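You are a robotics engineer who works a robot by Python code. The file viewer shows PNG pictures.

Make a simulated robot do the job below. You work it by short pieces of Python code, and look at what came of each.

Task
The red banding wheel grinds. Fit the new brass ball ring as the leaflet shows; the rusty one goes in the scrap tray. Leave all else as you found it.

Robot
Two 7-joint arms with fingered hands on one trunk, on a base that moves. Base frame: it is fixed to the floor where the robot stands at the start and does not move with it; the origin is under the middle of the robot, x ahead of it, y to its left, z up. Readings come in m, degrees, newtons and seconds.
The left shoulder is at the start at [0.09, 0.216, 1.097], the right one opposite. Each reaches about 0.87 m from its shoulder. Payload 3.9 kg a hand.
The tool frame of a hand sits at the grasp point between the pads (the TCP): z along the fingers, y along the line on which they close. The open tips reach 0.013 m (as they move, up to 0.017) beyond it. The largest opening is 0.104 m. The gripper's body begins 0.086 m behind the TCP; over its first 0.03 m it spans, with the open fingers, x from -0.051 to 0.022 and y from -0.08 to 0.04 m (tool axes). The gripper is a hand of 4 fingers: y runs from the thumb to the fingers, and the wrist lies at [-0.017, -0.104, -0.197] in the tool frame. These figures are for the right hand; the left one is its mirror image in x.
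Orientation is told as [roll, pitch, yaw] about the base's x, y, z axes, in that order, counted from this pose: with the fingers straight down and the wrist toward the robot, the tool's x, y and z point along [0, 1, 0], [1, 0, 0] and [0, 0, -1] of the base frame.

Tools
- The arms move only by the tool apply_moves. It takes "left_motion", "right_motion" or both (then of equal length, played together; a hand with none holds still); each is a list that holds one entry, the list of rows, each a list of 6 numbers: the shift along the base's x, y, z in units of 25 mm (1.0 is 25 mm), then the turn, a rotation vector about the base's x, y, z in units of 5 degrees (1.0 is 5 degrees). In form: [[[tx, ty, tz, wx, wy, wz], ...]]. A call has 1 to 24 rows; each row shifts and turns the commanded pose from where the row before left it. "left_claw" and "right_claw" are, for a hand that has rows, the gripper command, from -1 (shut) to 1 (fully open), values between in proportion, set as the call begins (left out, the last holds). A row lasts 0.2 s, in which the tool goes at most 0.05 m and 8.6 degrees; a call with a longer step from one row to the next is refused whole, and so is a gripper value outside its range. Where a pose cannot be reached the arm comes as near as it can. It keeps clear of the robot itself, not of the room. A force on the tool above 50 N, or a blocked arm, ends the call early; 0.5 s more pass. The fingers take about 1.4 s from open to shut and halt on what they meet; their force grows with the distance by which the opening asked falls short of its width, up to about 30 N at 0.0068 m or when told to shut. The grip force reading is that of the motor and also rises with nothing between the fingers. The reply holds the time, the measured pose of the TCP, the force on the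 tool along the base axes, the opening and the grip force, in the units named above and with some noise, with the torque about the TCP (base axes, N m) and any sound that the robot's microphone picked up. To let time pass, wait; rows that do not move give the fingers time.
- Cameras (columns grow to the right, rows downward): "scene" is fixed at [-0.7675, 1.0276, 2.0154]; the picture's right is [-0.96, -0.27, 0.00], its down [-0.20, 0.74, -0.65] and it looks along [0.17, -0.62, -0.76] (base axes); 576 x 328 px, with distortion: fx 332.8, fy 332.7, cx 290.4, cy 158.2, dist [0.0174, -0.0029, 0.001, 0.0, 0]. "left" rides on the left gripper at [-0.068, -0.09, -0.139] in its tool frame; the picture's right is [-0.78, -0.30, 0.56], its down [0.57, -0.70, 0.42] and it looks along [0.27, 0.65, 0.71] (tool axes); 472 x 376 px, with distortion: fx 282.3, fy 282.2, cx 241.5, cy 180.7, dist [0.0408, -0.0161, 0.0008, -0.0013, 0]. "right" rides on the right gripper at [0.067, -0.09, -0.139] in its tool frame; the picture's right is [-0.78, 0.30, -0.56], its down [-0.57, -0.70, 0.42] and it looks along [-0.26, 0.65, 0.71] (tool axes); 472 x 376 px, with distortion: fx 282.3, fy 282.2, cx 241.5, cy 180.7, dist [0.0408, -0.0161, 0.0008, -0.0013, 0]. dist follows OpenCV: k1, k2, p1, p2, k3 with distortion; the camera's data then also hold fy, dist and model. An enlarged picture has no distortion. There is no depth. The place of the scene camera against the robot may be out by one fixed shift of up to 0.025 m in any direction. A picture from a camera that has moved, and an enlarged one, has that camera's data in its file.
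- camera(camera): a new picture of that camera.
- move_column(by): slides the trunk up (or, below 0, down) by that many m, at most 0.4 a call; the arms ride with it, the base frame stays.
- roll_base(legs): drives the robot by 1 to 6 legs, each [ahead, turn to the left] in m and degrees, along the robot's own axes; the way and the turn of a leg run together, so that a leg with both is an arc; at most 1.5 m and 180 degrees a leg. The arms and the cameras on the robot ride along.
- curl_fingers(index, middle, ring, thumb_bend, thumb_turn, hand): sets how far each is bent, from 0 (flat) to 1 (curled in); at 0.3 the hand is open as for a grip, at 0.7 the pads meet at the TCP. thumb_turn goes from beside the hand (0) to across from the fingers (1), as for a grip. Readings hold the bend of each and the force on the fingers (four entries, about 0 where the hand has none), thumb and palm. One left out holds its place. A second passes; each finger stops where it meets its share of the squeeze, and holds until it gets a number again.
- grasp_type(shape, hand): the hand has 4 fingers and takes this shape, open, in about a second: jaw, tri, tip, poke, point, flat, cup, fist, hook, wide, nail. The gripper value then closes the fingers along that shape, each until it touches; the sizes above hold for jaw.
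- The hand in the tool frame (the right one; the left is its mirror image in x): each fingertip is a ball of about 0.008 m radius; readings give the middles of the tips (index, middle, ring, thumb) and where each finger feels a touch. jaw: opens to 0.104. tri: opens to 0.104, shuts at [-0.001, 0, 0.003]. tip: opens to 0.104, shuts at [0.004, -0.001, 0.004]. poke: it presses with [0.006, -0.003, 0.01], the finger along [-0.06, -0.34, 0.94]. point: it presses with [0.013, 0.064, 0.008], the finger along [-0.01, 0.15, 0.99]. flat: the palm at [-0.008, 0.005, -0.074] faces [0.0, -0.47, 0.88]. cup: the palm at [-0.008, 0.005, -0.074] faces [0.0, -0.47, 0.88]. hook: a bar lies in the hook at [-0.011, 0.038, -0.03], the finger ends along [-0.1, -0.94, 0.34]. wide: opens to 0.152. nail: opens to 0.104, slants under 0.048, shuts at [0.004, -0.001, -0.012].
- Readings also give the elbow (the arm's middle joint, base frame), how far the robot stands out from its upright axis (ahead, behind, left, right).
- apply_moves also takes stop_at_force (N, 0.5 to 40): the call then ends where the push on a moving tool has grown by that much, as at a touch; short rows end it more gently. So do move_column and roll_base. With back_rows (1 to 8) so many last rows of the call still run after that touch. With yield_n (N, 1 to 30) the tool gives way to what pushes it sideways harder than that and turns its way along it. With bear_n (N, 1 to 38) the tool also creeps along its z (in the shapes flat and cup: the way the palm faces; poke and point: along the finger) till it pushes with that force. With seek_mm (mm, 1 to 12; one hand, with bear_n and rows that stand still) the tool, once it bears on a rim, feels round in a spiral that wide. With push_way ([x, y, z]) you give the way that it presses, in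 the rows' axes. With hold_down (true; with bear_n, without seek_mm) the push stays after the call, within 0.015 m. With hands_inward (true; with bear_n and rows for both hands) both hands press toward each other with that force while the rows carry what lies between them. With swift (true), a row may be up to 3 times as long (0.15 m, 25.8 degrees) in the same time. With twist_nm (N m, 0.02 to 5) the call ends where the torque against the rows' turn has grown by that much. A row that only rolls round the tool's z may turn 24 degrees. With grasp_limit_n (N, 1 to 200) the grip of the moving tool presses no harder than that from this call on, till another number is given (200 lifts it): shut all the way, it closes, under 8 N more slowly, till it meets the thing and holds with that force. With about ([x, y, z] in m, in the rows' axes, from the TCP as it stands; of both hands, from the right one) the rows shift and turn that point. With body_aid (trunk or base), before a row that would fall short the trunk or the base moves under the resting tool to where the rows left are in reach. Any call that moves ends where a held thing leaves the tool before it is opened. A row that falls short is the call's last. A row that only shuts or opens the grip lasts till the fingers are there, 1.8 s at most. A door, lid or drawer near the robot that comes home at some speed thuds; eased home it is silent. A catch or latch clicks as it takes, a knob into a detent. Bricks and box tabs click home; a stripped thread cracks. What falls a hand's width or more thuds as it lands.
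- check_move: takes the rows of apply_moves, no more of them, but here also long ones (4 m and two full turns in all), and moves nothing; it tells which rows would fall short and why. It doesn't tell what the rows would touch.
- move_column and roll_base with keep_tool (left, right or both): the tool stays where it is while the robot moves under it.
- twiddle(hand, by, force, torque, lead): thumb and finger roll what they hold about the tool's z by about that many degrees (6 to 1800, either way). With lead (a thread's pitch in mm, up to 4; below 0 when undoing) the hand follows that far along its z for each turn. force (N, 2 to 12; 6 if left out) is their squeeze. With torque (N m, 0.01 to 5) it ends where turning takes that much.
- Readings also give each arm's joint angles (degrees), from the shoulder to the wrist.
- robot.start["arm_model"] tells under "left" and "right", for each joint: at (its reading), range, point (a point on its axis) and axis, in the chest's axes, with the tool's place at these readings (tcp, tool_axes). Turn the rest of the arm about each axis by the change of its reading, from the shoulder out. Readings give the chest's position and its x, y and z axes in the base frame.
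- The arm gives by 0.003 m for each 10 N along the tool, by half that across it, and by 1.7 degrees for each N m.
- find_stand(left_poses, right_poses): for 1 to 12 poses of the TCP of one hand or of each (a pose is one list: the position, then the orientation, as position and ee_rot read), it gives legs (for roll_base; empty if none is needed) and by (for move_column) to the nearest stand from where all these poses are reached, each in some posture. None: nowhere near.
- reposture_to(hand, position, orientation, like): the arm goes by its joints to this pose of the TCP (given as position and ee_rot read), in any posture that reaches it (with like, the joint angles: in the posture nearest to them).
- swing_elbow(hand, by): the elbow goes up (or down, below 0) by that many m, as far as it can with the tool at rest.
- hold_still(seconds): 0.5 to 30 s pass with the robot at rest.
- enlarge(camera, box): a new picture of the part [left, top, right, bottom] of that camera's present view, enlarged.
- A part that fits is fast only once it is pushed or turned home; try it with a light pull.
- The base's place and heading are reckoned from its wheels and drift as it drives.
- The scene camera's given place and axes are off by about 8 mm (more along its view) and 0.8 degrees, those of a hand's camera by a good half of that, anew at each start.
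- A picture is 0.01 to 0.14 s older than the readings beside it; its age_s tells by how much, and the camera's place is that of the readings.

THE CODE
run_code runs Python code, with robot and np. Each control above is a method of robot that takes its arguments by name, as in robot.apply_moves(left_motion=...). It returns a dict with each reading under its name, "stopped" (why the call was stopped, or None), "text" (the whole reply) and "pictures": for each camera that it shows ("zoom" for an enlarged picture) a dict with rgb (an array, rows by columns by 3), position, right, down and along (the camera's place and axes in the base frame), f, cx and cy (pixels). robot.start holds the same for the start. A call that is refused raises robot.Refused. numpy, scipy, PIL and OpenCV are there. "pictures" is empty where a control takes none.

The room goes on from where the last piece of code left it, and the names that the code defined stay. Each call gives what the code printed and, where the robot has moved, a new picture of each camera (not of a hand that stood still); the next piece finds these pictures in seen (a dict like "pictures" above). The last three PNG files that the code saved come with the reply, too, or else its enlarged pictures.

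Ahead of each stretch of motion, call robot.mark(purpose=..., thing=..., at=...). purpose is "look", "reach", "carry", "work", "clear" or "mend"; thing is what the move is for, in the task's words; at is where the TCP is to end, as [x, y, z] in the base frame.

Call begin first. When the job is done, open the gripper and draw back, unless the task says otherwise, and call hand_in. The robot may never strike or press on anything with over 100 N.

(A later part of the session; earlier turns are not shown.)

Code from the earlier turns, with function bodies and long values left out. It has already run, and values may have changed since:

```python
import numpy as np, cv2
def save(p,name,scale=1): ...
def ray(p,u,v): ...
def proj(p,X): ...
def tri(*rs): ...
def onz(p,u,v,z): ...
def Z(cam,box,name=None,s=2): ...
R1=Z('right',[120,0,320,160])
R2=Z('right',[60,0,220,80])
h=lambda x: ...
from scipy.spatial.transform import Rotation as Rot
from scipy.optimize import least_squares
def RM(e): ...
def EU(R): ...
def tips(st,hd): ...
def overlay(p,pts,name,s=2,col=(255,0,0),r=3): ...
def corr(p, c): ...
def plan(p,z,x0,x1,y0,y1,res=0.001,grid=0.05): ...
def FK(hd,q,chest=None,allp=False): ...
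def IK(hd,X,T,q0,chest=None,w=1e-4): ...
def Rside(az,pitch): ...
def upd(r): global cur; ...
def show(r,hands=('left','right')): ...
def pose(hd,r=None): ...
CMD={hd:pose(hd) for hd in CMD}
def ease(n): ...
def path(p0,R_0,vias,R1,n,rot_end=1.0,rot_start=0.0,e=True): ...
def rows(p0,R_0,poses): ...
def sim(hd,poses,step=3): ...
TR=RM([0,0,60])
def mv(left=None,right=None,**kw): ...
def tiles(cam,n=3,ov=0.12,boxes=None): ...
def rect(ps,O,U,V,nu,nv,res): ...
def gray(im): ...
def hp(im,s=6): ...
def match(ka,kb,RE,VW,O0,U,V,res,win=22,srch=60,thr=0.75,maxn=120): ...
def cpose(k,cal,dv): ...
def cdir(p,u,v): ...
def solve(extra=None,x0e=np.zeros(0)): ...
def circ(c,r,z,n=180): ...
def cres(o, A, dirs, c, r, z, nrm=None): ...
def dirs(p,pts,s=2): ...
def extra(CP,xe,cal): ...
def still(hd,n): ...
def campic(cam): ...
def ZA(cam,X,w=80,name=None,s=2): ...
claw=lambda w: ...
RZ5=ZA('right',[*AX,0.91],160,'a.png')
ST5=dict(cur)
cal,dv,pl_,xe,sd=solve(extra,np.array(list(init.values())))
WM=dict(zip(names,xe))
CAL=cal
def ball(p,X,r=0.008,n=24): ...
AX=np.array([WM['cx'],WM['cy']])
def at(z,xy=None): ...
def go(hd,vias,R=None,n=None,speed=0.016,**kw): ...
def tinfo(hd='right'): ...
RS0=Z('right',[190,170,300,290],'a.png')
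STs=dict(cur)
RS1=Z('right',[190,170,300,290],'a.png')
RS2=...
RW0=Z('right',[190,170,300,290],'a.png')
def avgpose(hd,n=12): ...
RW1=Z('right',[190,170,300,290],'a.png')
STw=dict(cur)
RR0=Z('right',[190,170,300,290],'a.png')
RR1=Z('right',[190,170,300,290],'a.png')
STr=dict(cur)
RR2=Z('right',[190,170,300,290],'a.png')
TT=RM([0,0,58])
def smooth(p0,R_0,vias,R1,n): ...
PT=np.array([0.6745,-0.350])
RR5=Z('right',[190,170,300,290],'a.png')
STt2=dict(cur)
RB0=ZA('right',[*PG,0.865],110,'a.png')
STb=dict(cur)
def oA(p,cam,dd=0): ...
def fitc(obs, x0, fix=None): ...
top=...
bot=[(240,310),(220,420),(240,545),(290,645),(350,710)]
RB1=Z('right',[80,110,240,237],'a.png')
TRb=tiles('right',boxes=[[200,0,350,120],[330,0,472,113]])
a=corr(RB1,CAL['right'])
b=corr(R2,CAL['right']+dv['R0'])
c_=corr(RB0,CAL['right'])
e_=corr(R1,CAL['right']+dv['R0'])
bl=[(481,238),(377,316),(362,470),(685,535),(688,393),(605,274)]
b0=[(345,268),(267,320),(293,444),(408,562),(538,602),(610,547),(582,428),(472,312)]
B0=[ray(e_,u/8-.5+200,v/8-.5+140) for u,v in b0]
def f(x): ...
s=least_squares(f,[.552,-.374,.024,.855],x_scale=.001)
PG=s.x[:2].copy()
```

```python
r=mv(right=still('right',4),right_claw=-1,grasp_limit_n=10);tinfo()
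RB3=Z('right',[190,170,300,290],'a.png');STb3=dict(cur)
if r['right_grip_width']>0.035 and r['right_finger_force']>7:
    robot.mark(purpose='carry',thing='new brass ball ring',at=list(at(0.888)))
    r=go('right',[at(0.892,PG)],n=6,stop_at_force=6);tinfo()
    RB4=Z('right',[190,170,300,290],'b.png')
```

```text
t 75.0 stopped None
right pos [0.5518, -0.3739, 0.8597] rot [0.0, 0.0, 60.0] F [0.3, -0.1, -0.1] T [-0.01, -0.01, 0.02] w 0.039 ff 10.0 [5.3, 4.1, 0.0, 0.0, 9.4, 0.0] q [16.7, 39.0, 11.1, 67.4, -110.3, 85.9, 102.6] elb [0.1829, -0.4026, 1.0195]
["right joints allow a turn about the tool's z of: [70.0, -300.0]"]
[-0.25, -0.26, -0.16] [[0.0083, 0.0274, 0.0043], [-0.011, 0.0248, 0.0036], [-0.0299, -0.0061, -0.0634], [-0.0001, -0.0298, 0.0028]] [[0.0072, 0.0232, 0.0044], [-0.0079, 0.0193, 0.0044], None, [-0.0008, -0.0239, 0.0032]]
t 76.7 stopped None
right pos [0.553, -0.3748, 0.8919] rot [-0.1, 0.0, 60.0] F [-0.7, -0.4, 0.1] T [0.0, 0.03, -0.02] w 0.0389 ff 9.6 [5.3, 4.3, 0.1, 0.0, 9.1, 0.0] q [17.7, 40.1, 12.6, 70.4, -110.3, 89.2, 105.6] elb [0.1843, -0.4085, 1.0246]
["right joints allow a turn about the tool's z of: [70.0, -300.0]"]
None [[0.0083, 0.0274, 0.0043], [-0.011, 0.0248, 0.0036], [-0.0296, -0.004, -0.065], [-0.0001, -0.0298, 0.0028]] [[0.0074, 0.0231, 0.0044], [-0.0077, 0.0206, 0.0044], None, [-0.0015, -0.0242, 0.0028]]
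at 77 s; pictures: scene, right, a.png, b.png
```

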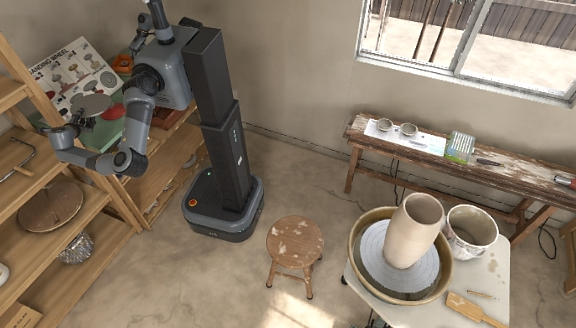

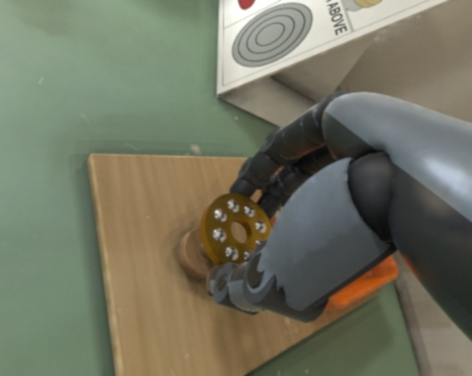

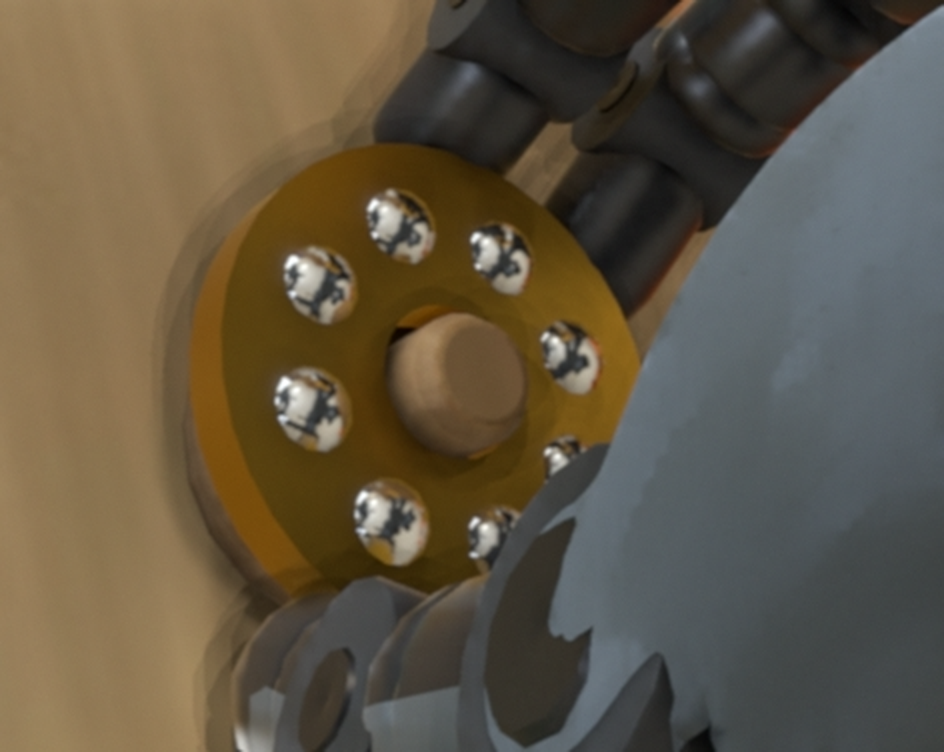

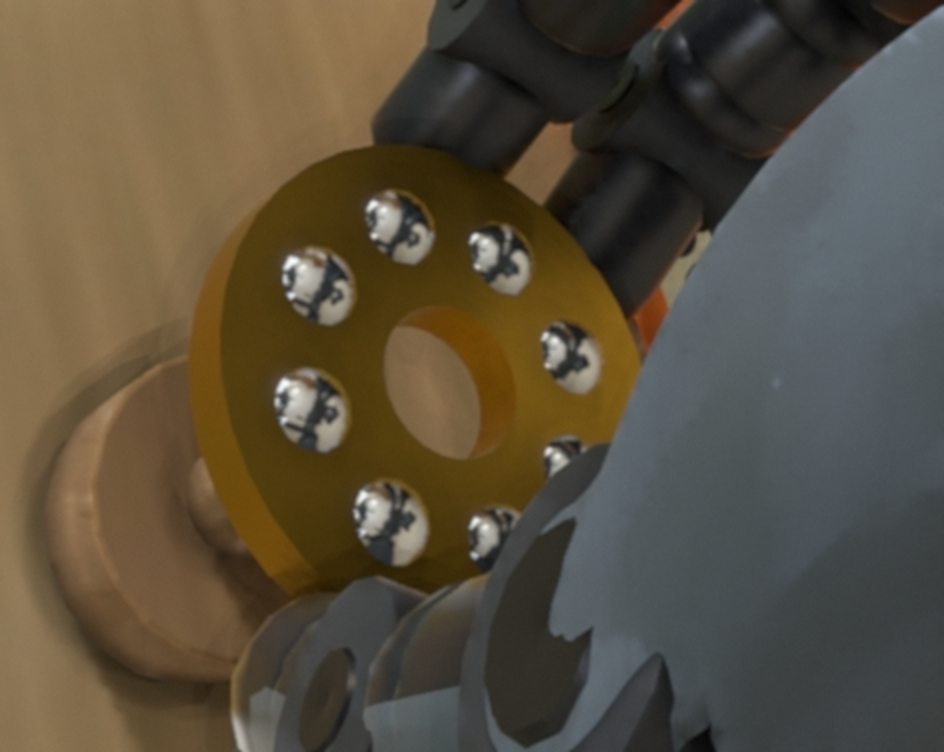

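```python
def camtool(p,s_,hd='right'):
    X,R=pose(hd,s_);return R.T@(np.array(p['position'])-X),R.T@np.array([p['right'],p['down'],p['along']]).T
for p,s_ in [(RB3,STb3),(RB0,STb),(RR1,STr),(RS0,STs),(RW1,STw),(RR5,STt2),(RZ5,ST5),(RB4,cur)]: print(camtool(p,s_)[0])
CT=[camtool(p,s_) for p,s_ in [(RB3,STb3),(RB0,STb),(RR1,STr),(RS0,STs),(RW1,STw),(RR5,STt2),(RZ5,ST5),(RB4,cur)]]
oT=np.mean([c[0] for c in CT],0);AT=np.mean([c[1] for c in CT],0);u_,_,v_=np.linalg.svd(AT);AT=u_@v_
oT=oT+AT@CAL['right'][:3];AT=AT@Rot.from_rotvec(CAL['right'][3:]).as_matrix()
def fitT(obs,x0,fix=None):
    def f(x):
        return np.concatenate([cres(oT,AT,dirs(p,pts),x[:2],r,x[2]+dz)*p['f']*2 for p,pts,r,dz in obs]+([[(x[2]-fix)/0.00002]] if fix is not None else []))
    s=least_squares(f,x0,x_scale=0.001);return s.x,round(float(np.std(s.fun)),2)
btop=[(262,205),(310,166),(380,146),(450,153),(520,187),(580,243),(625,315),(232,265),(220,350),(240,455),(300,552)]
bbot=[(205,272),(188,370),(210,480),(265,572)]
bh=[(384,370),(395,325),(435,306),(480,322),(510,365),(514,415),(495,448),(465,459),(425,445),(395,410)]
for fx in [None,-0.0012]:
    print(fitT([(RB4,btop,0.024,0),(RB4,bbot,0.024,0.006)],[0,0,0],fx),fitT([(RB4,bh,0.0076,0)],[0,0,0],-0.0012))
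```

```text
[ 0.0672 -0.0901 -0.1411]
[ 0.0665 -0.0905 -0.1414]
[ 0.0679 -0.0894 -0.1377]
[ 0.0653 -0.0892 -0.1391]
[ 0.0661 -0.0901 -0.1399]
[ 0.067  -0.0903 -0.1386]
[ 0.0662 -0.0893 -0.1396]
[ 0.0662 -0.0888 -0.1397]
(array([ 0.0017, -0.0009, -0.0033]), 1.42) (array([ 0.0008,  0.0005, -0.0012]), 0.64)
(array([ 0.0012,  0.0005, -0.0012]), 2.09) (array([ 0.0008,  0.0005, -0.0012]), 0.64)
at 77 s; pictures: none, as the robot has not moved
```

```python
oN=np.array([0.0666,-0.0897,-0.1393])
def truepose(p):
    A=np.array([p['right'],p['down'],p['along']]).T
    R=A@ATn.T;u_,_,v_=np.linalg.svd(R);R=u_@v_
    return np.array(p['position'])-R@oN,R
ATn=np.mean([c[1] for c in CT],0);u_,_,v_=np.linalg.svd(ATn);ATn=u_@v_
oT=oN+ATn@CAL['right'][:3]
for n,p in dict(RS0=RS0,RW1=RW1,RR1=RR1,RB3=RB3,RS2=RS2,RR5=RR5).items():
    X,R=truepose(p);print(n,X,EU(R).round(2),'axis in tool',R.T@(at(X[2])-X))
stop_=[(262,190),(310,153),(380,137),(520,183),(600,285),(635,345),(215,260),(203,360),(225,470),(280,570)]
sh=[(380,375),(392,335),(435,316),(480,335),(508,390),(495,445),(455,465),(410,440)]
print('spacer',fitT([(RS1,stop_,0.0258,0),(RS1,sh,0.0075,0)],[0,0,0]))
print('rusty+washer',fitT([(RR2,[(370,175),(460,142),(545,162),(620,228),(668,305),(330,235),(314,320),(335,430),(390,520),(440,560)],0.0209,0),(RR2,[(448,335),(460,296),(500,278),(550,300),(580,360),(570,415),(528,435),(480,412)],0.0076,0)],[0,0,0]))
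print('rusty',fitT([(RR2,[(380,158),(305,185),(250,255),(226,350),(243,460),(295,548)],0.0238,0),(RR2,[(215,270),(194,370),(212,480),(265,570)],0.0238,0.006)],[0,0,0]))
print('brass',fitT([(RB4,btop,0.0238,0),(RB4,bbot,0.0238,0.006),(RB4,bh,0.0076,0)],[0,0,0]))
hole=np.array([0.0013,-0.0002,0])
tgt=at(0.9435)-TR@hole
r=go('right',[at(0.92,PG+(AX-PG)*0.15),at(0.955,PG+(AX-PG)*0.6),at(0.957,PG+(AX-PG)*0.92),tgt],n=22,hold=2,speed=0.02)
RB5=Z('right',[170,170,290,290],'a.png');LB5=ZA('left',[*AX,0.915],80,'b.png');print(truepose(RB5)[0],tgt)
```

```text
RS0 [0.5078 0.0153 0.9104] [ 0.06  0.12 59.97] axis in tool [ 0.0013  0.0008 -0.    ]
RW1 [0.5071 0.0161 0.9007] [ 0.04  0.02 60.07] axis in tool [0.0003 0.0005 0.    ]
RR1 [0.508  0.017  0.8861] [ 0.03  0.08 59.98] axis in tool [ 0.0007 -0.0008  0.    ]
RB3 [ 0.5513 -0.3737  0.8617] [-0.02 -0.14 59.99] axis in tool [0.2336 0.3158 0.0007]
RS2 [ 0.4054 -0.1201  0.8438] [ 0.04 -0.02 60.  ] axis in tool [-0.0196  0.1693  0.    ]
RR5 [ 0.6743 -0.3494  0.8585] [ 0.23 -0.   58.24] axis in tool [0.3349 0.2232 0.0014]
spacer (array([0.0002, 0.0009, 0.0014]), 2.33)
rusty+washer (array([ 0.0006, -0.0005, -0.0113]), 2.36)
rusty (array([0.    , 0.0005, 0.0006]), 1.78)
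brass (array([ 0.0021, -0.0012, -0.0034]), 1.96)
t 81.7 stopped None
right pos [0.507, 0.0164, 0.9436] rot [0.0, 0.0, 60.0] F [0.8, -0.7, -0.3] T [-0.02, 0.04, -0.01] w 0.0389 ff 10.3 [5.3, 4.5, 0.0, 0.0, 9.1, 0.0] q [27.2, 17.0, -18.6, 100.7, -135.5, 84.5, 155.8] elb [0.2374, -0.2847, 0.9874]
["right joints allow a turn about the tool's z of: [20.0, -350.0]"]
[0.5082 0.0165 0.9433] [0.5082 0.0162 0.9435]
at 82 s; pictures: scene, right, a.png, b.png
```

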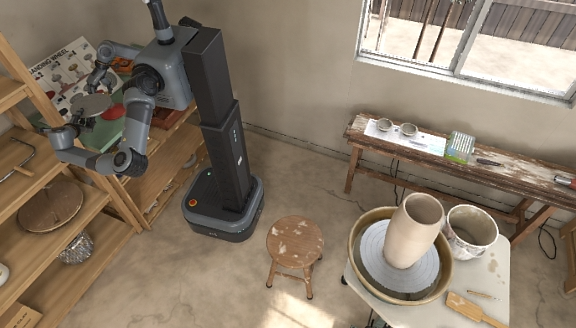

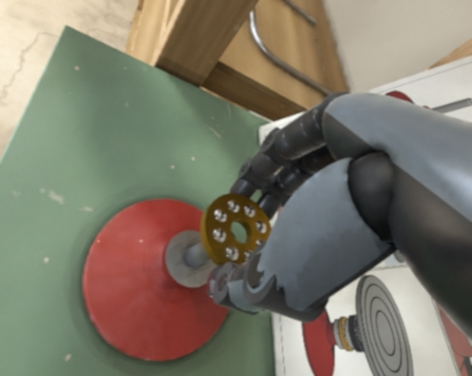

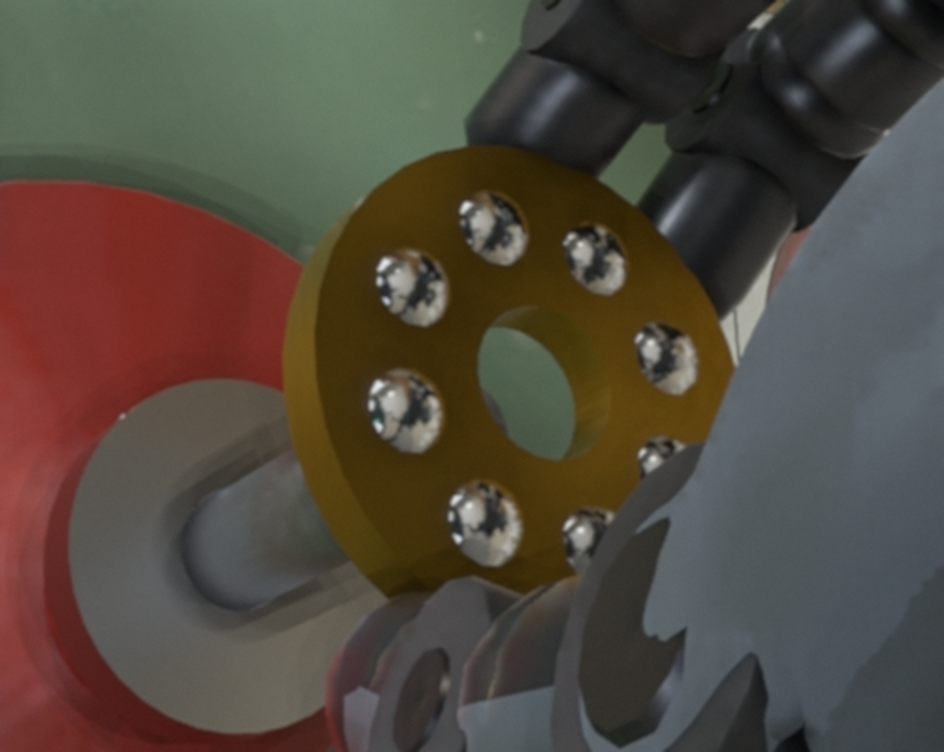

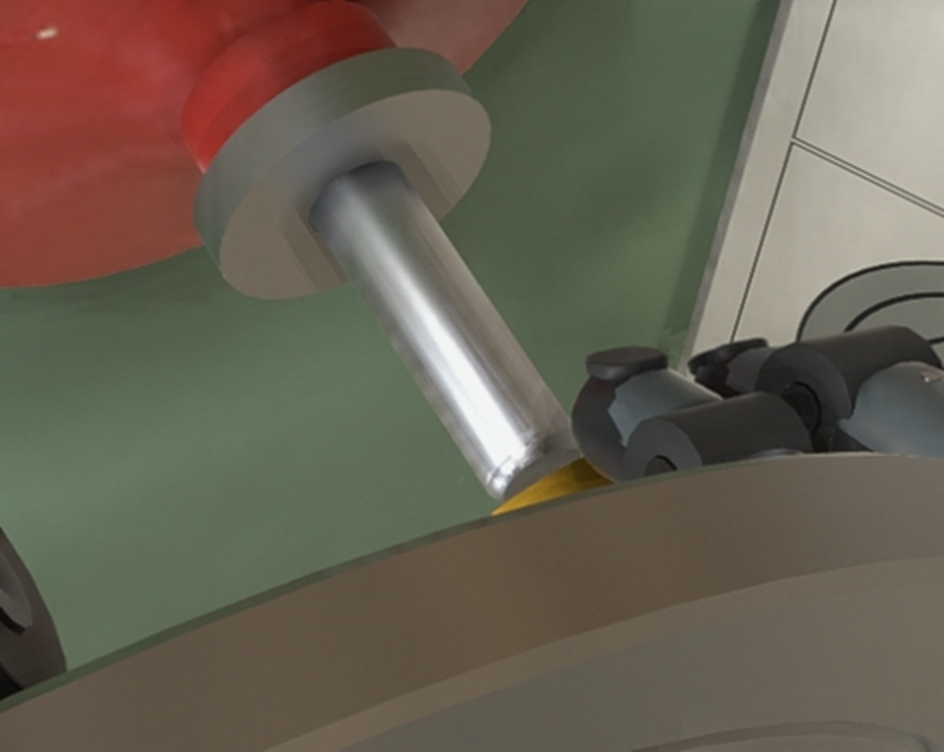

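```python
def joint(obs,names,x0):
    # obs: (pic,cam,pts,fn(m)->(cx,cy,r,z))
    def f(x):
        m=dict(zip(names,x));out=[]
        for p,cam,pts,fn in obs:
            o,A=oA(p,cam);cx,cy,rr,z=fn(m)
            if cam=='left':
                A=A@Rot.from_rotvec([m.get('a',0),m.get('b',0),0]).as_matrix()
            out.append(cres(o,A,dirs(p,pts),(cx,cy),rr,z)*p['f']*2)
        out.append([m.get('a',0)/0.002,m.get('b',0)/0.002])
        return np.concatenate(out)
    s=least_squares(f,x0,x_scale=.001);print({k:round(float(v),4) for k,v in zip(names,s.x)},round(float(np.std(s.fun)),2));return dict(zip(names,s.x))
wR=[(125,415),(170,386),(220,378),(275,388),(82,475),(69,550),(92,630),(150,700),(240,732),(315,713)]
wL=[(220,265),(238,205),(300,138),(370,100),(435,89),(480,103),(490,135),(470,182),(245,293),(285,298),(335,288)]
tL=[(504,497),(517,472),(545,454),(572,448)]
b5top=[(360,202),(410,163),(480,146),(550,155),(615,187),(675,243),(720,315),(328,262),(316,350),(338,455),(398,552)]
b5h=[(479,370),(490,325),(530,306),(575,322),(605,365),(609,415),(590,448),(560,460),(520,446),(490,412)]
b5L=[(492,515),(520,494),(550,475),(580,459)]
m=joint([(RB5,'right',wR,lambda m:(m['sx'],m['sy'],.0209,m['sz'])),(LB5,'left',wL,lambda m:(m['sx'],m['sy'],.0209,m['sz'])),
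 (LB5,'left',tL,lambda m:(m['sx'],m['sy'],.0058,m['st'])),
 (RB5,'right',b5top,lambda m:(m['x'],m['y'],m['r'],m['z'])),(RB5,'right',b5h,lambda m:(m['x'],m['y'],m['rh'],m['z'])),(LB5,'left',b5L,lambda m:(m['x'],m['y'],m['r'],m['z']-.006))],
 ['sx','sy','sz','st','x','y','z','r','rh','a','b'],[*AX,.88,.93,*AX,.945,.024,.0076,0,0])
```

```text
{'sx': 0.5072, 'sy': 0.0167, 'sz': 0.88, 'st': 0.93, 'x': 0.506, 'y': 0.0165, 'z': 0.9467, 'r': 0.0238, 'rh': 0.0074, 'a': 0.0017, 'b': -0.0002} 1.25
at 82 s; pictures: none, as the robot has not moved
```

```python
xy=CMD['right'][0][:2]+np.array([m['sx']-m['x'],m['sy']-m['y']]);print(xy)
robot.mark(purpose='carry',thing='new brass ball ring',at=list(at(0.884,xy)))
ps=[(at(z,xy),TR) for z in [0.940,0.937,0.935,0.933,0.931,0.929,0.926,0.922,0.917,0.912,0.907,0.902,0.897,0.892,0.889,0.887,0.885,0.883]]
r=mv(right=ps,stop_at_force=3);tinfo()
RB6=Z('right',[170,170,290,290],'a.png');LB6=ZA('left',[*AX,0.905],100,'b.png');print(truepose(RB6)[0])
```

```text
[0.5093 0.0164]
t 85.6 stopped None
right pos [0.5087, 0.0166, 0.8842] rot [-0.1, -0.1, 60.0] F [0.9, -0.2, 2.9] T [0.04, -0.02, 0.0] w 0.0387 ff 10.1 [5.4, 5.0, 0.0, 0.1, 9.2, 0.1] q [22.6, 16.8, -21.1, 96.4, -136.9, 76.7, 151.4] elb [0.2121, -0.2893, 0.9729]
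["right joints allow a turn about the tool's z of: [20.0, -350.0]"]
None [[0.0083, 0.0274, 0.0043], [-0.011, 0.0248, 0.0036], [-0.0296, -0.004, -0.065], [-0.0001, -0.0298, 0.0028]] [[0.0066, 0.0218, 0.0037], [-0.0073, 0.0203, 0.0037], None, [-0.0007, -0.0235, 0.0033]]
[0.5092 0.0165 0.8851]
at 86 s; pictures: scene, right, a.png, b.png
```

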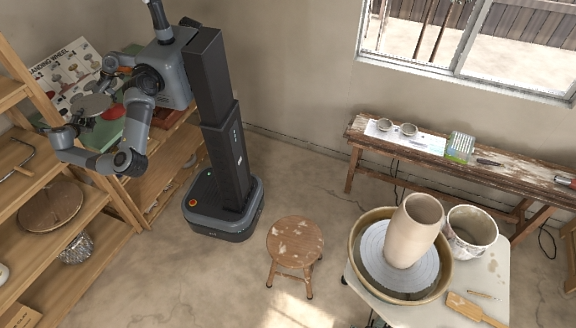

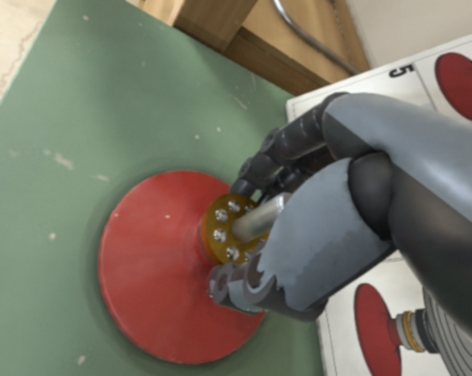

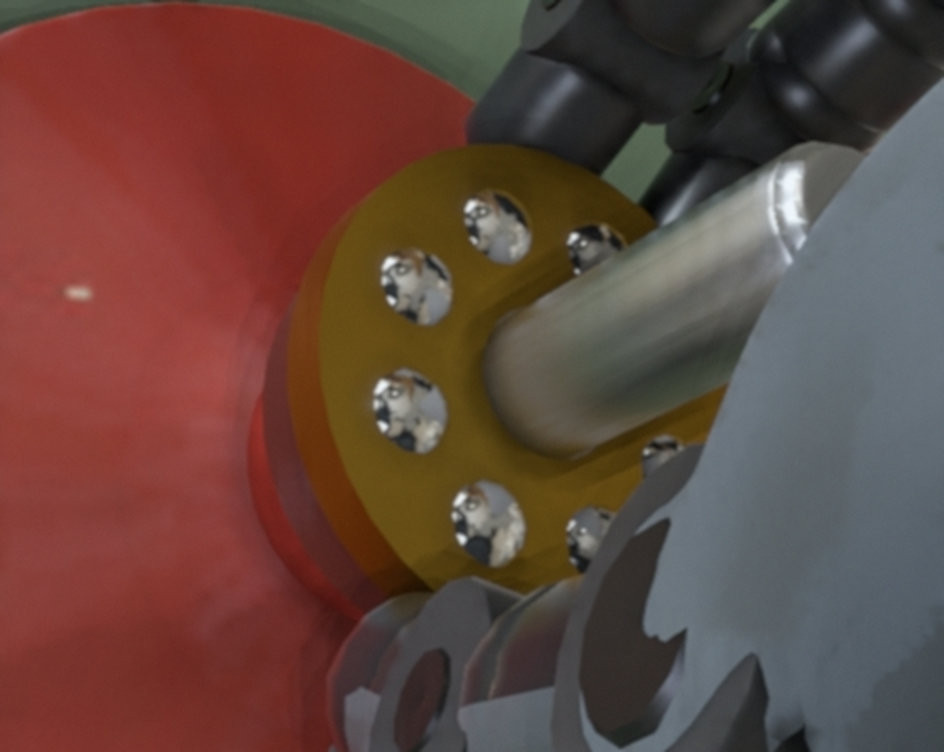

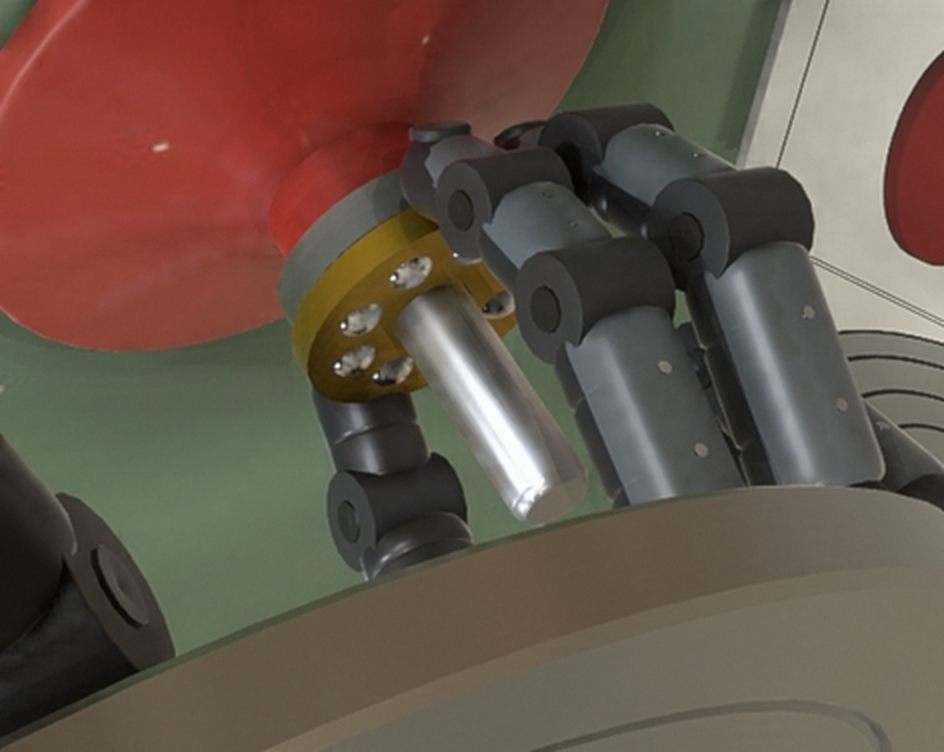

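```python
robot.mark(purpose='clear',thing='new brass ball ring',at=list(at(0.95)))
r=mv(right=[(CMD['right'][0]+[0,0,0.001],TR)]*2,right_claw=claw(0.053))
Rx=lambda d: Rot.from_euler('x',d,degrees=True).as_matrix()
TT2=TT@Rx(-1.4);TR2=TR@Rx(-1.4)
PW=np.array([0.6716,-0.3493])+(TT@np.array([-0.0005,0.0005,0]))[:2]
r=go('right',[at(0.952)],n=5)
LB7=ZA('left',[*AX,0.905],100,'a.png')
robot.mark(purpose='reach',thing='upper steel washer',at=list(at(0.866,PW)))
r=go('right',[[0.53,-0.15,0.955],[0.61,-0.30,0.94],at(0.905,PW),at(0.884,PW)],R=TT2,n=20,hold=1)
RW4=Z('right',[170,170,290,290],'b.png');print(truepose(RW4)[0])
LG4=Z('left',[130,160,365,340],'c.png')
```

```text
t 86.4 stopped None
right pos [0.5082, 0.0171, 0.8833] rot [0.0, 0.0, 60.0] F [0.2, 0.7, -0.7] T [0.01, 0.0, -0.02] w 0.0447 ff 0.2 [0.0, 0.0, 0.0, 0.1, 0.1, 0.0] q [22.7, 16.8, -21.1, 96.2, -136.9, 76.8, 151.4] elb [0.2121, -0.2893, 0.9729]
["right joints allow a turn about the tool's z of: [20.0, -350.0]"]
t 87.8 stopped None
right pos [0.5063, 0.0174, 0.9521] rot [-0.1, -0.1, 60.0] F [-0.5, -0.2, 0.0] T [0.04, 0.01, 0.02] w 0.0532 ff 0.2 [0.1, 0.1, 0.0, 0.0, 0.1, 0.0] q [27.7, 16.6, -17.9, 101.6, -135.7, 86.0, 156.4] elb [0.238, -0.2844, 0.985]
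["right joints allow a turn about the tool's z of: [20.0, -350.0]"]
t 92.3 stopped None
right pos [0.6725, -0.3494, 0.8839] rot [0.1, -1.2, 58.0] F [0.1, -0.7, -1.4] T [0.02, -0.02, 0.01] w 0.0532 ff 0.1 [0.0, 0.1, 0.1, 0.0, 0.1, 0.0] q [44.6, 36.1, 4.8, 33.5, -115.7, 79.9, 97.0] elb [0.2958, -0.3651, 1.0882]
["right joints allow a turn about the tool's z of: [60.0, -10.0]"]
[ 0.6733 -0.3489  0.8837]
at 92 s; pictures: scene, right, a.png, b.png, c.png
```

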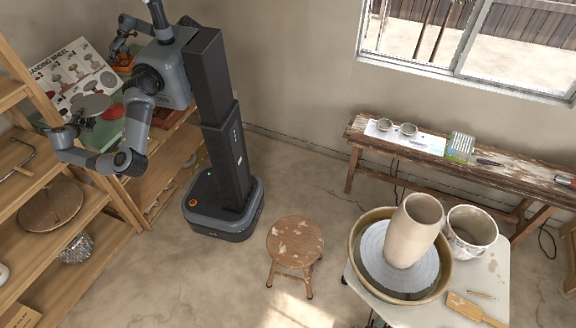

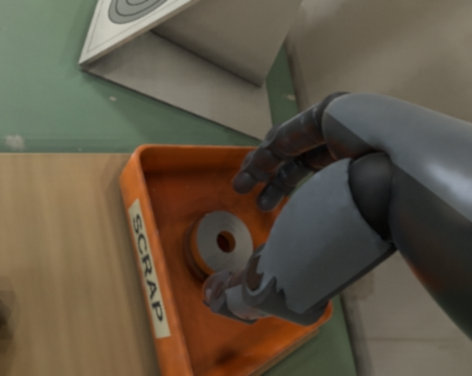

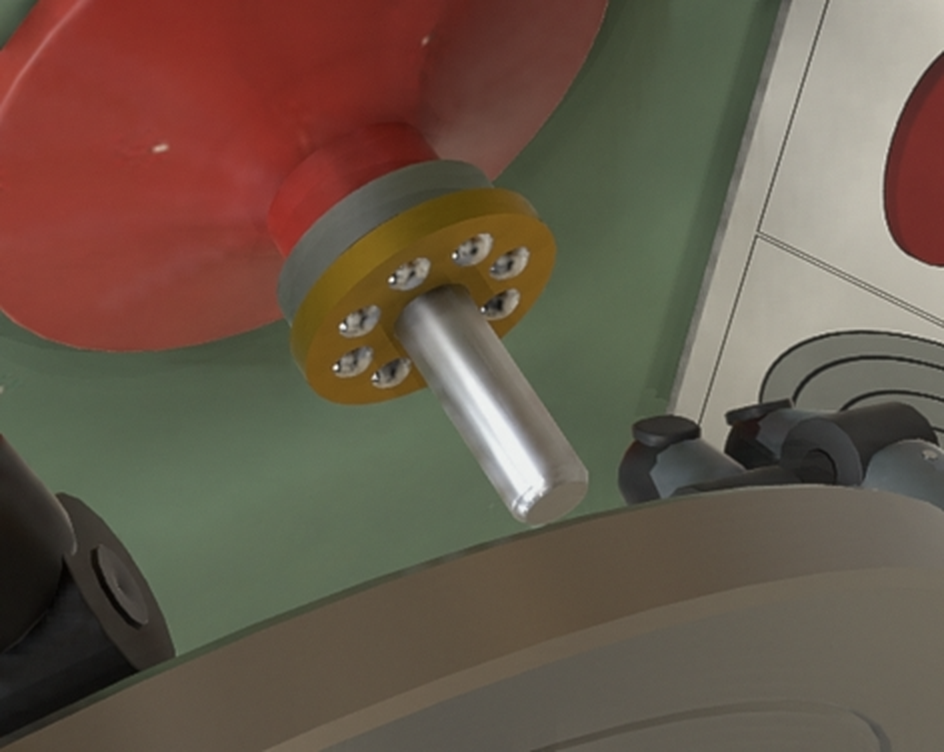

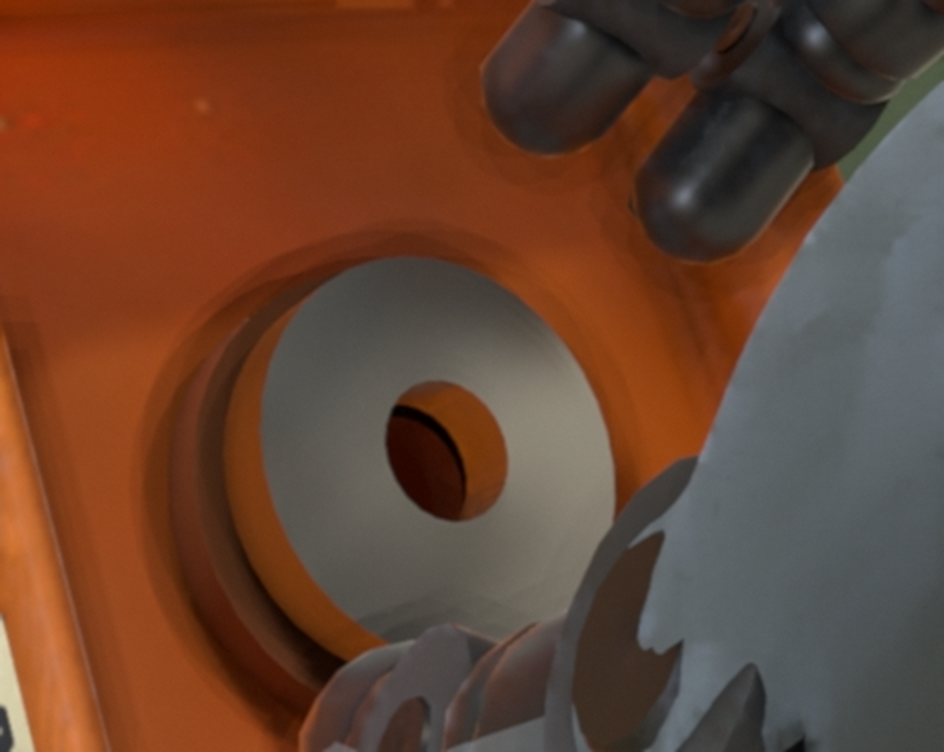

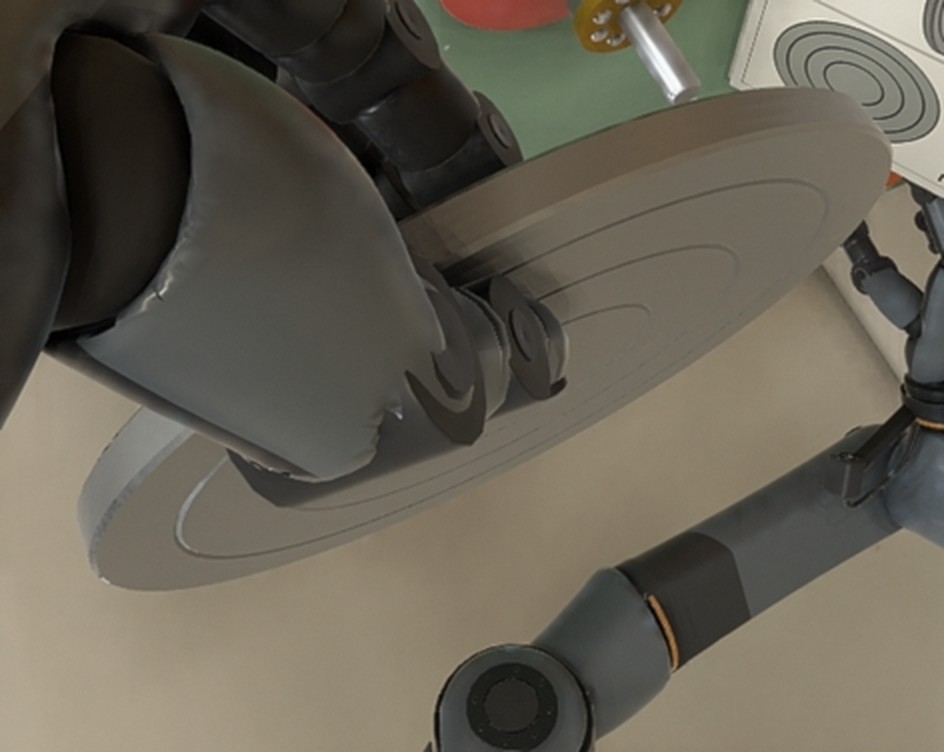

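```python
wt=[(305,298),(350,266),(405,256),(470,270),(530,310),(580,375),(608,440),(615,500),(275,350),(261,430),(280,520),(320,585),(380,637)]
wh=[(386,440),(398,398),(435,380),(478,397),(505,440),(503,490),(462,521),(425,509),(396,475)]
xw,_=fitc([(RW4,'right',wt,WM['rw'],0),(RW4,'right',wh,0.0075,0)],[*PT,.865]);print(xw,_)
# the same measure where the washer slipped
w1=[(310,215),(380,195),(450,208),(510,250),(255,270),(231,360),(250,460),(310,560),(380,610),(450,622)]
xs,_=fitc([(RW0,'right',w1,WM['rw'],0)],[*AX,.897]);print(xs,_,truepose(RW0)[0])
```

```text
[ 0.6738 -0.3489  0.8654] 1.91
[0.5067 0.0163 0.8984] 1.29 [0.5077 0.0161 0.9012]
at 92 s; pictures: none, as the robot has not moved
```

```python
Xt=truepose(RW4)[0];d_=np.array([xw[0],xw[1],0.8660])-TT2@np.array([0.0005,-0.0003,0])-Xt
tgt=CMD['right'][0]+d_;print(tgt)
r=go('right',[tgt],n=5,hold=1,stop_at_force=4);tinfo()
RW5=Z('right',[190,170,300,290],'a.png');save(RW0,'b.png',2);print(truepose(RW5)[0])
```

```text
[ 0.6733 -0.3492  0.8663]
t 93.8 stopped None
right pos [0.6727, -0.349, 0.8659] rot [0.1, -1.2, 58.0] F [-0.4, -0.4, 0.1] T [-0.01, 0.01, -0.03] w 0.0532 ff 0.1 [0.0, 0.1, 0.0, 0.0, 0.0, 0.0] q [45.2, 35.3, 4.6, 29.8, -115.6, 77.9, 94.4] elb [0.3001, -0.3611, 1.087]
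["right joints allow a turn about the tool's z of: [60.0, -10.0]"]
None [[0.0097, 0.0337, 0.0035], [-0.0105, 0.0345, 0.0041], [-0.0298, -0.007, -0.0543], [0.0006, -0.0345, 0.003]] None
[ 0.673  -0.3482  0.8656]
at 94 s; pictures: scene, right, a.png, b.png
```

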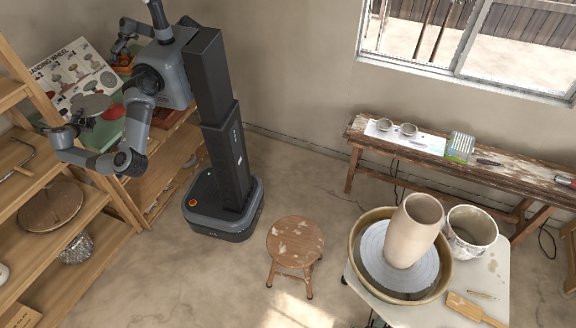

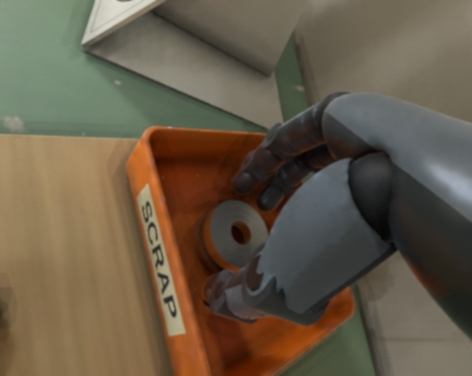

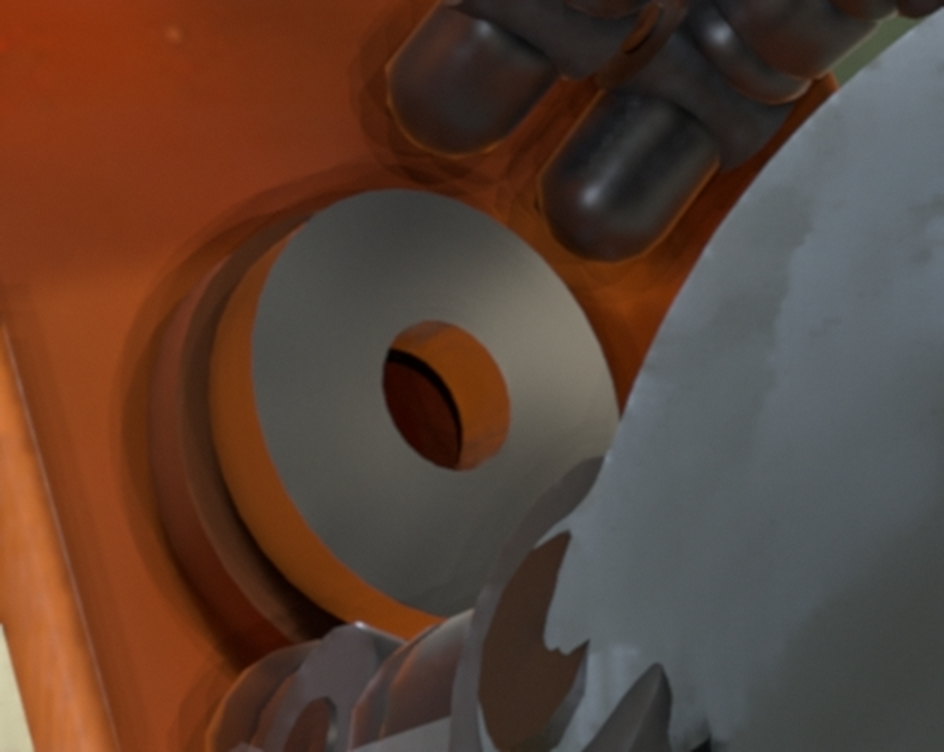

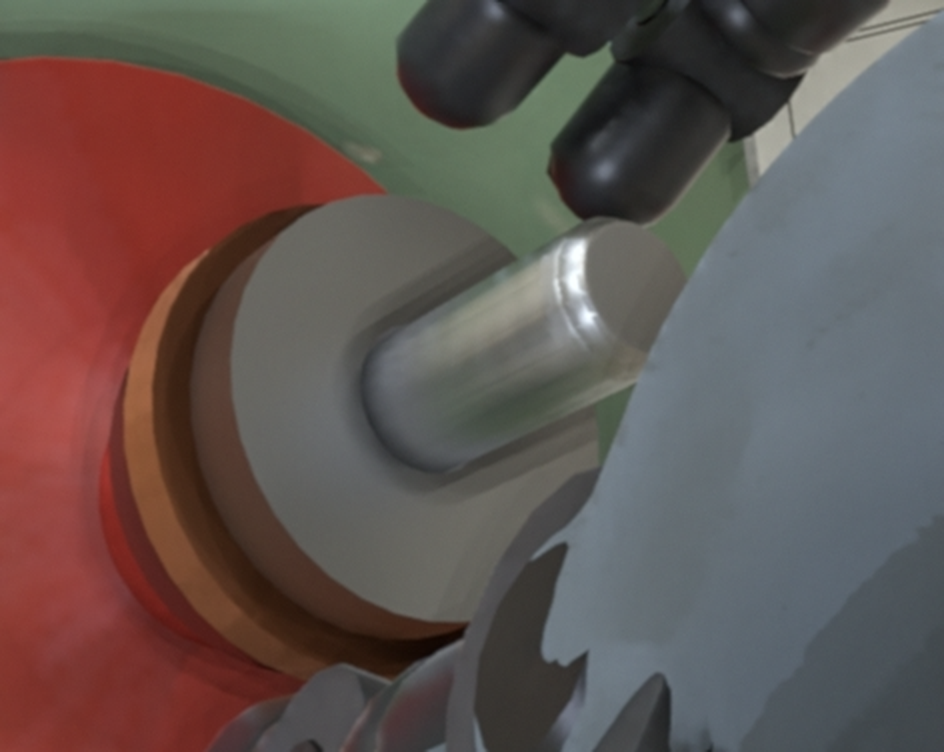

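```python
r=mv(right=still('right',5),right_claw=-1,grasp_limit_n=10);tinfo()
RW6=Z('right',[190,170,300,290],'a.png')
```

```text
t 96.0 stopped None
right pos [0.6727, -0.3492, 0.8657] rot [0.1, -1.1, 58.0] F [0.0, 0.0, 0.5] T [0.0, 0.02, -0.03] w 0.033 ff 10.4 [5.7, 4.5, 0.1, 0.1, 9.6, 0.0] q [45.2, 35.3, 4.6, 29.8, -115.6, 77.9, 94.4] elb [0.3001, -0.3611, 1.087]
["right joints allow a turn about the tool's z of: [60.0, -10.0]"]
[0.17, 0.03, 0.12] [[0.0086, 0.0243, 0.0034], [-0.0107, 0.0231, 0.0047], [-0.0306, -0.0067, -0.0639], [0.0, -0.0276, 0.0023]] [[0.0089, 0.0175, 0.0042], [-0.0097, 0.0174, 0.0035], None, [0.0007, -0.0211, 0.0026]]
at 96 s; pictures: scene, right, a.png
```

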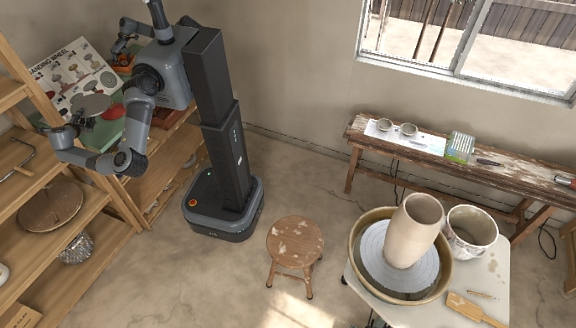

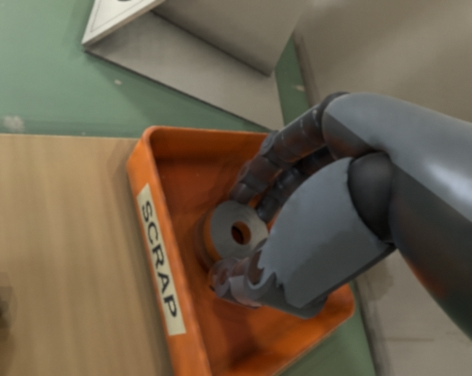

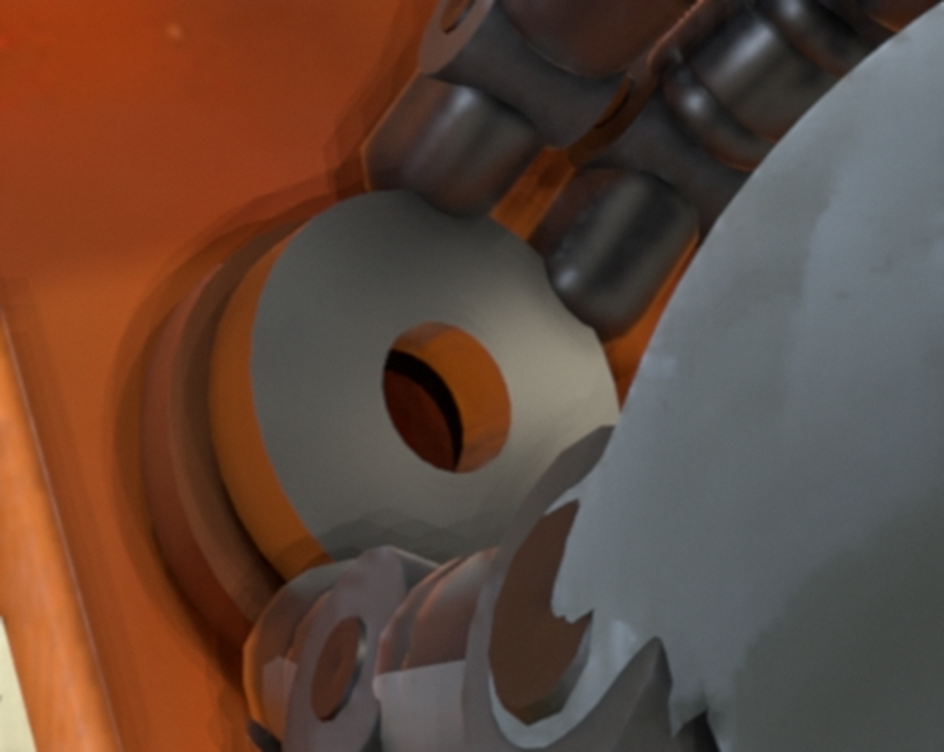

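```python
robot.mark(purpose='carry',thing='upper steel washer',at=list(at(0.898)))
r=go('right',[CMD['right'][0]+[0,0,0.042]],n=6);tinfo()
RW7=Z('right',[190,170,300,290],'a.png')
w7=[(290,235),(335,202),(390,190),(500,220),(600,340),(620,410),(262,290),(251,370),(272,465),(322,550)]
w7h=[(382,385),(395,340),(433,321),(478,338),(508,385),(503,445),(462,472),(420,457),(392,420)]
print(fitT([(RW6,w7,0.0209,0),(RW6,w7h,0.0075,0)],[0,0,0]))
```

```text
t 97.5 stopped None
right pos [0.6729, -0.3492, 0.9085] rot [0.0, -1.2, 57.8] F [-0.6, 0.2, -1.0] T [-0.01, 0.01, 0.01] w 0.0333 ff 10.0 [6.0, 4.4, 0.1, 0.0, 10.0, 0.0] q [44.9, 37.6, 3.8, 36.5, -114.6, 81.9, 99.8] elb [0.2947, -0.3699, 1.0945]
["right joints allow a turn about the tool's z of: [60.0, -10.0]"]
None [[0.0086, 0.0243, 0.0034], [-0.0107, 0.0231, 0.0047], [-0.0303, -0.0054, -0.0641], [0.0, -0.0276, 0.0023]] [[0.0084, 0.0187, 0.004], [-0.0089, 0.0165, 0.0036], None, [0.0016, -0.0214, 0.0031]]
(array([ 0.0005, -0.0008, -0.0005]), 1.73)
at 98 s; pictures: scene, right, a.png
```

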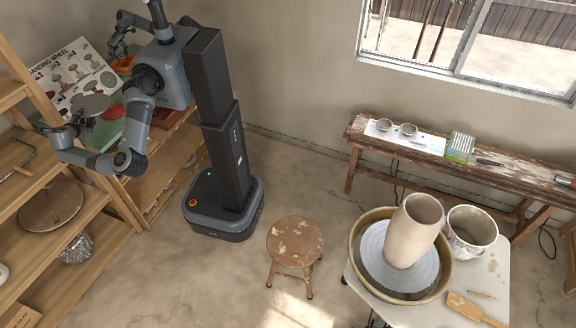

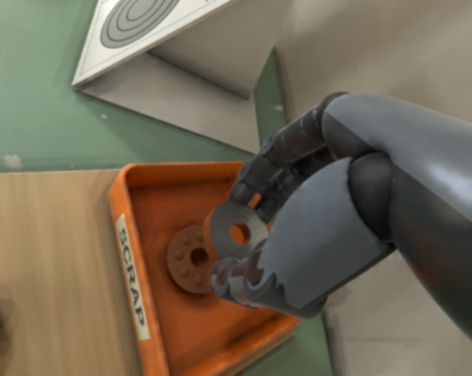

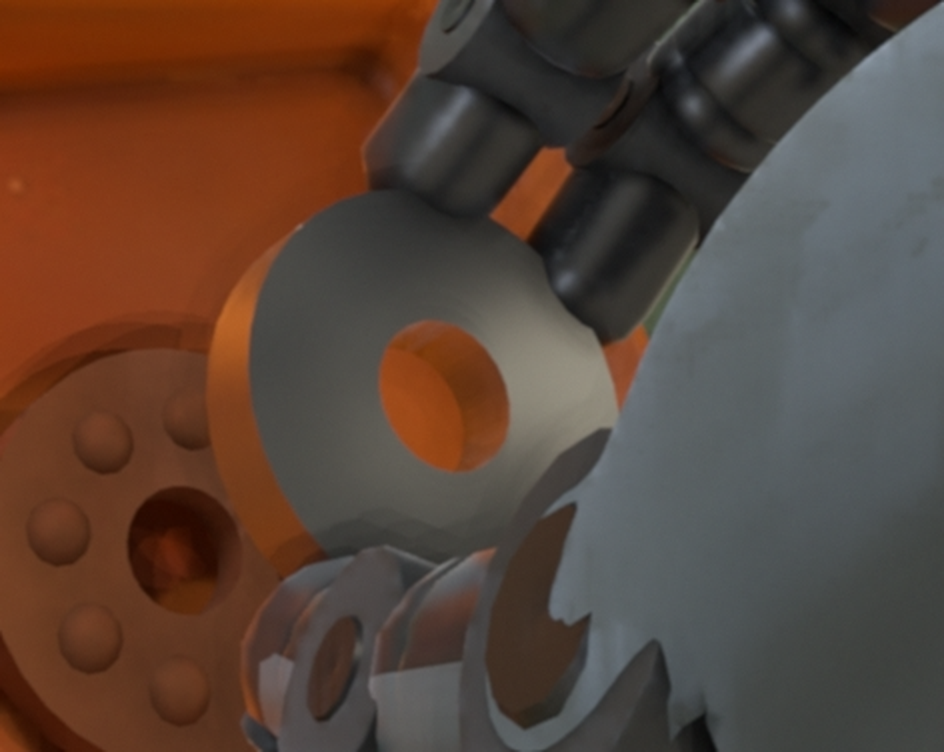

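```python
AX=np.array([0.5072,0.0167])
hole=np.array([0.0005,-0.0008,0.0035])
tgt=at(0.9435);tgt[:2]-=(TR2@hole)[:2]
r=go('right',[[0.61,-0.29,0.945],[0.53,-0.14,0.96],at(0.958,AX+[0.003,-0.025]),tgt],R=TR2,n=22,hold=2)
RW8=Z('right',[170,170,290,290],'a.png');LW8=ZA('left',[*AX,0.915],80,'b.png');print(truepose(RW8)[0],tgt)
```

```text
t 102.5 stopped None
right pos [0.5081, 0.0175, 0.9425] rot [0.1, -1.2, 59.7] F [0.5, -0.5, -1.2] T [-0.01, -0.03, 0.01] w 0.0322 ff 9.4 [5.7, 4.0, 0.1, 0.0, 9.3, 0.0] q [26.5, 17.0, -18.4, 101.2, -135.3, 83.5, 155.9] elb [0.2336, -0.2853, 0.986]
["right joints allow a turn about the tool's z of: [20.0, -340.0]"]
[0.5086 0.0167 0.9449] [0.508  0.0171 0.9435]
at 102 s; pictures: scene, right, a.png, b.png
```

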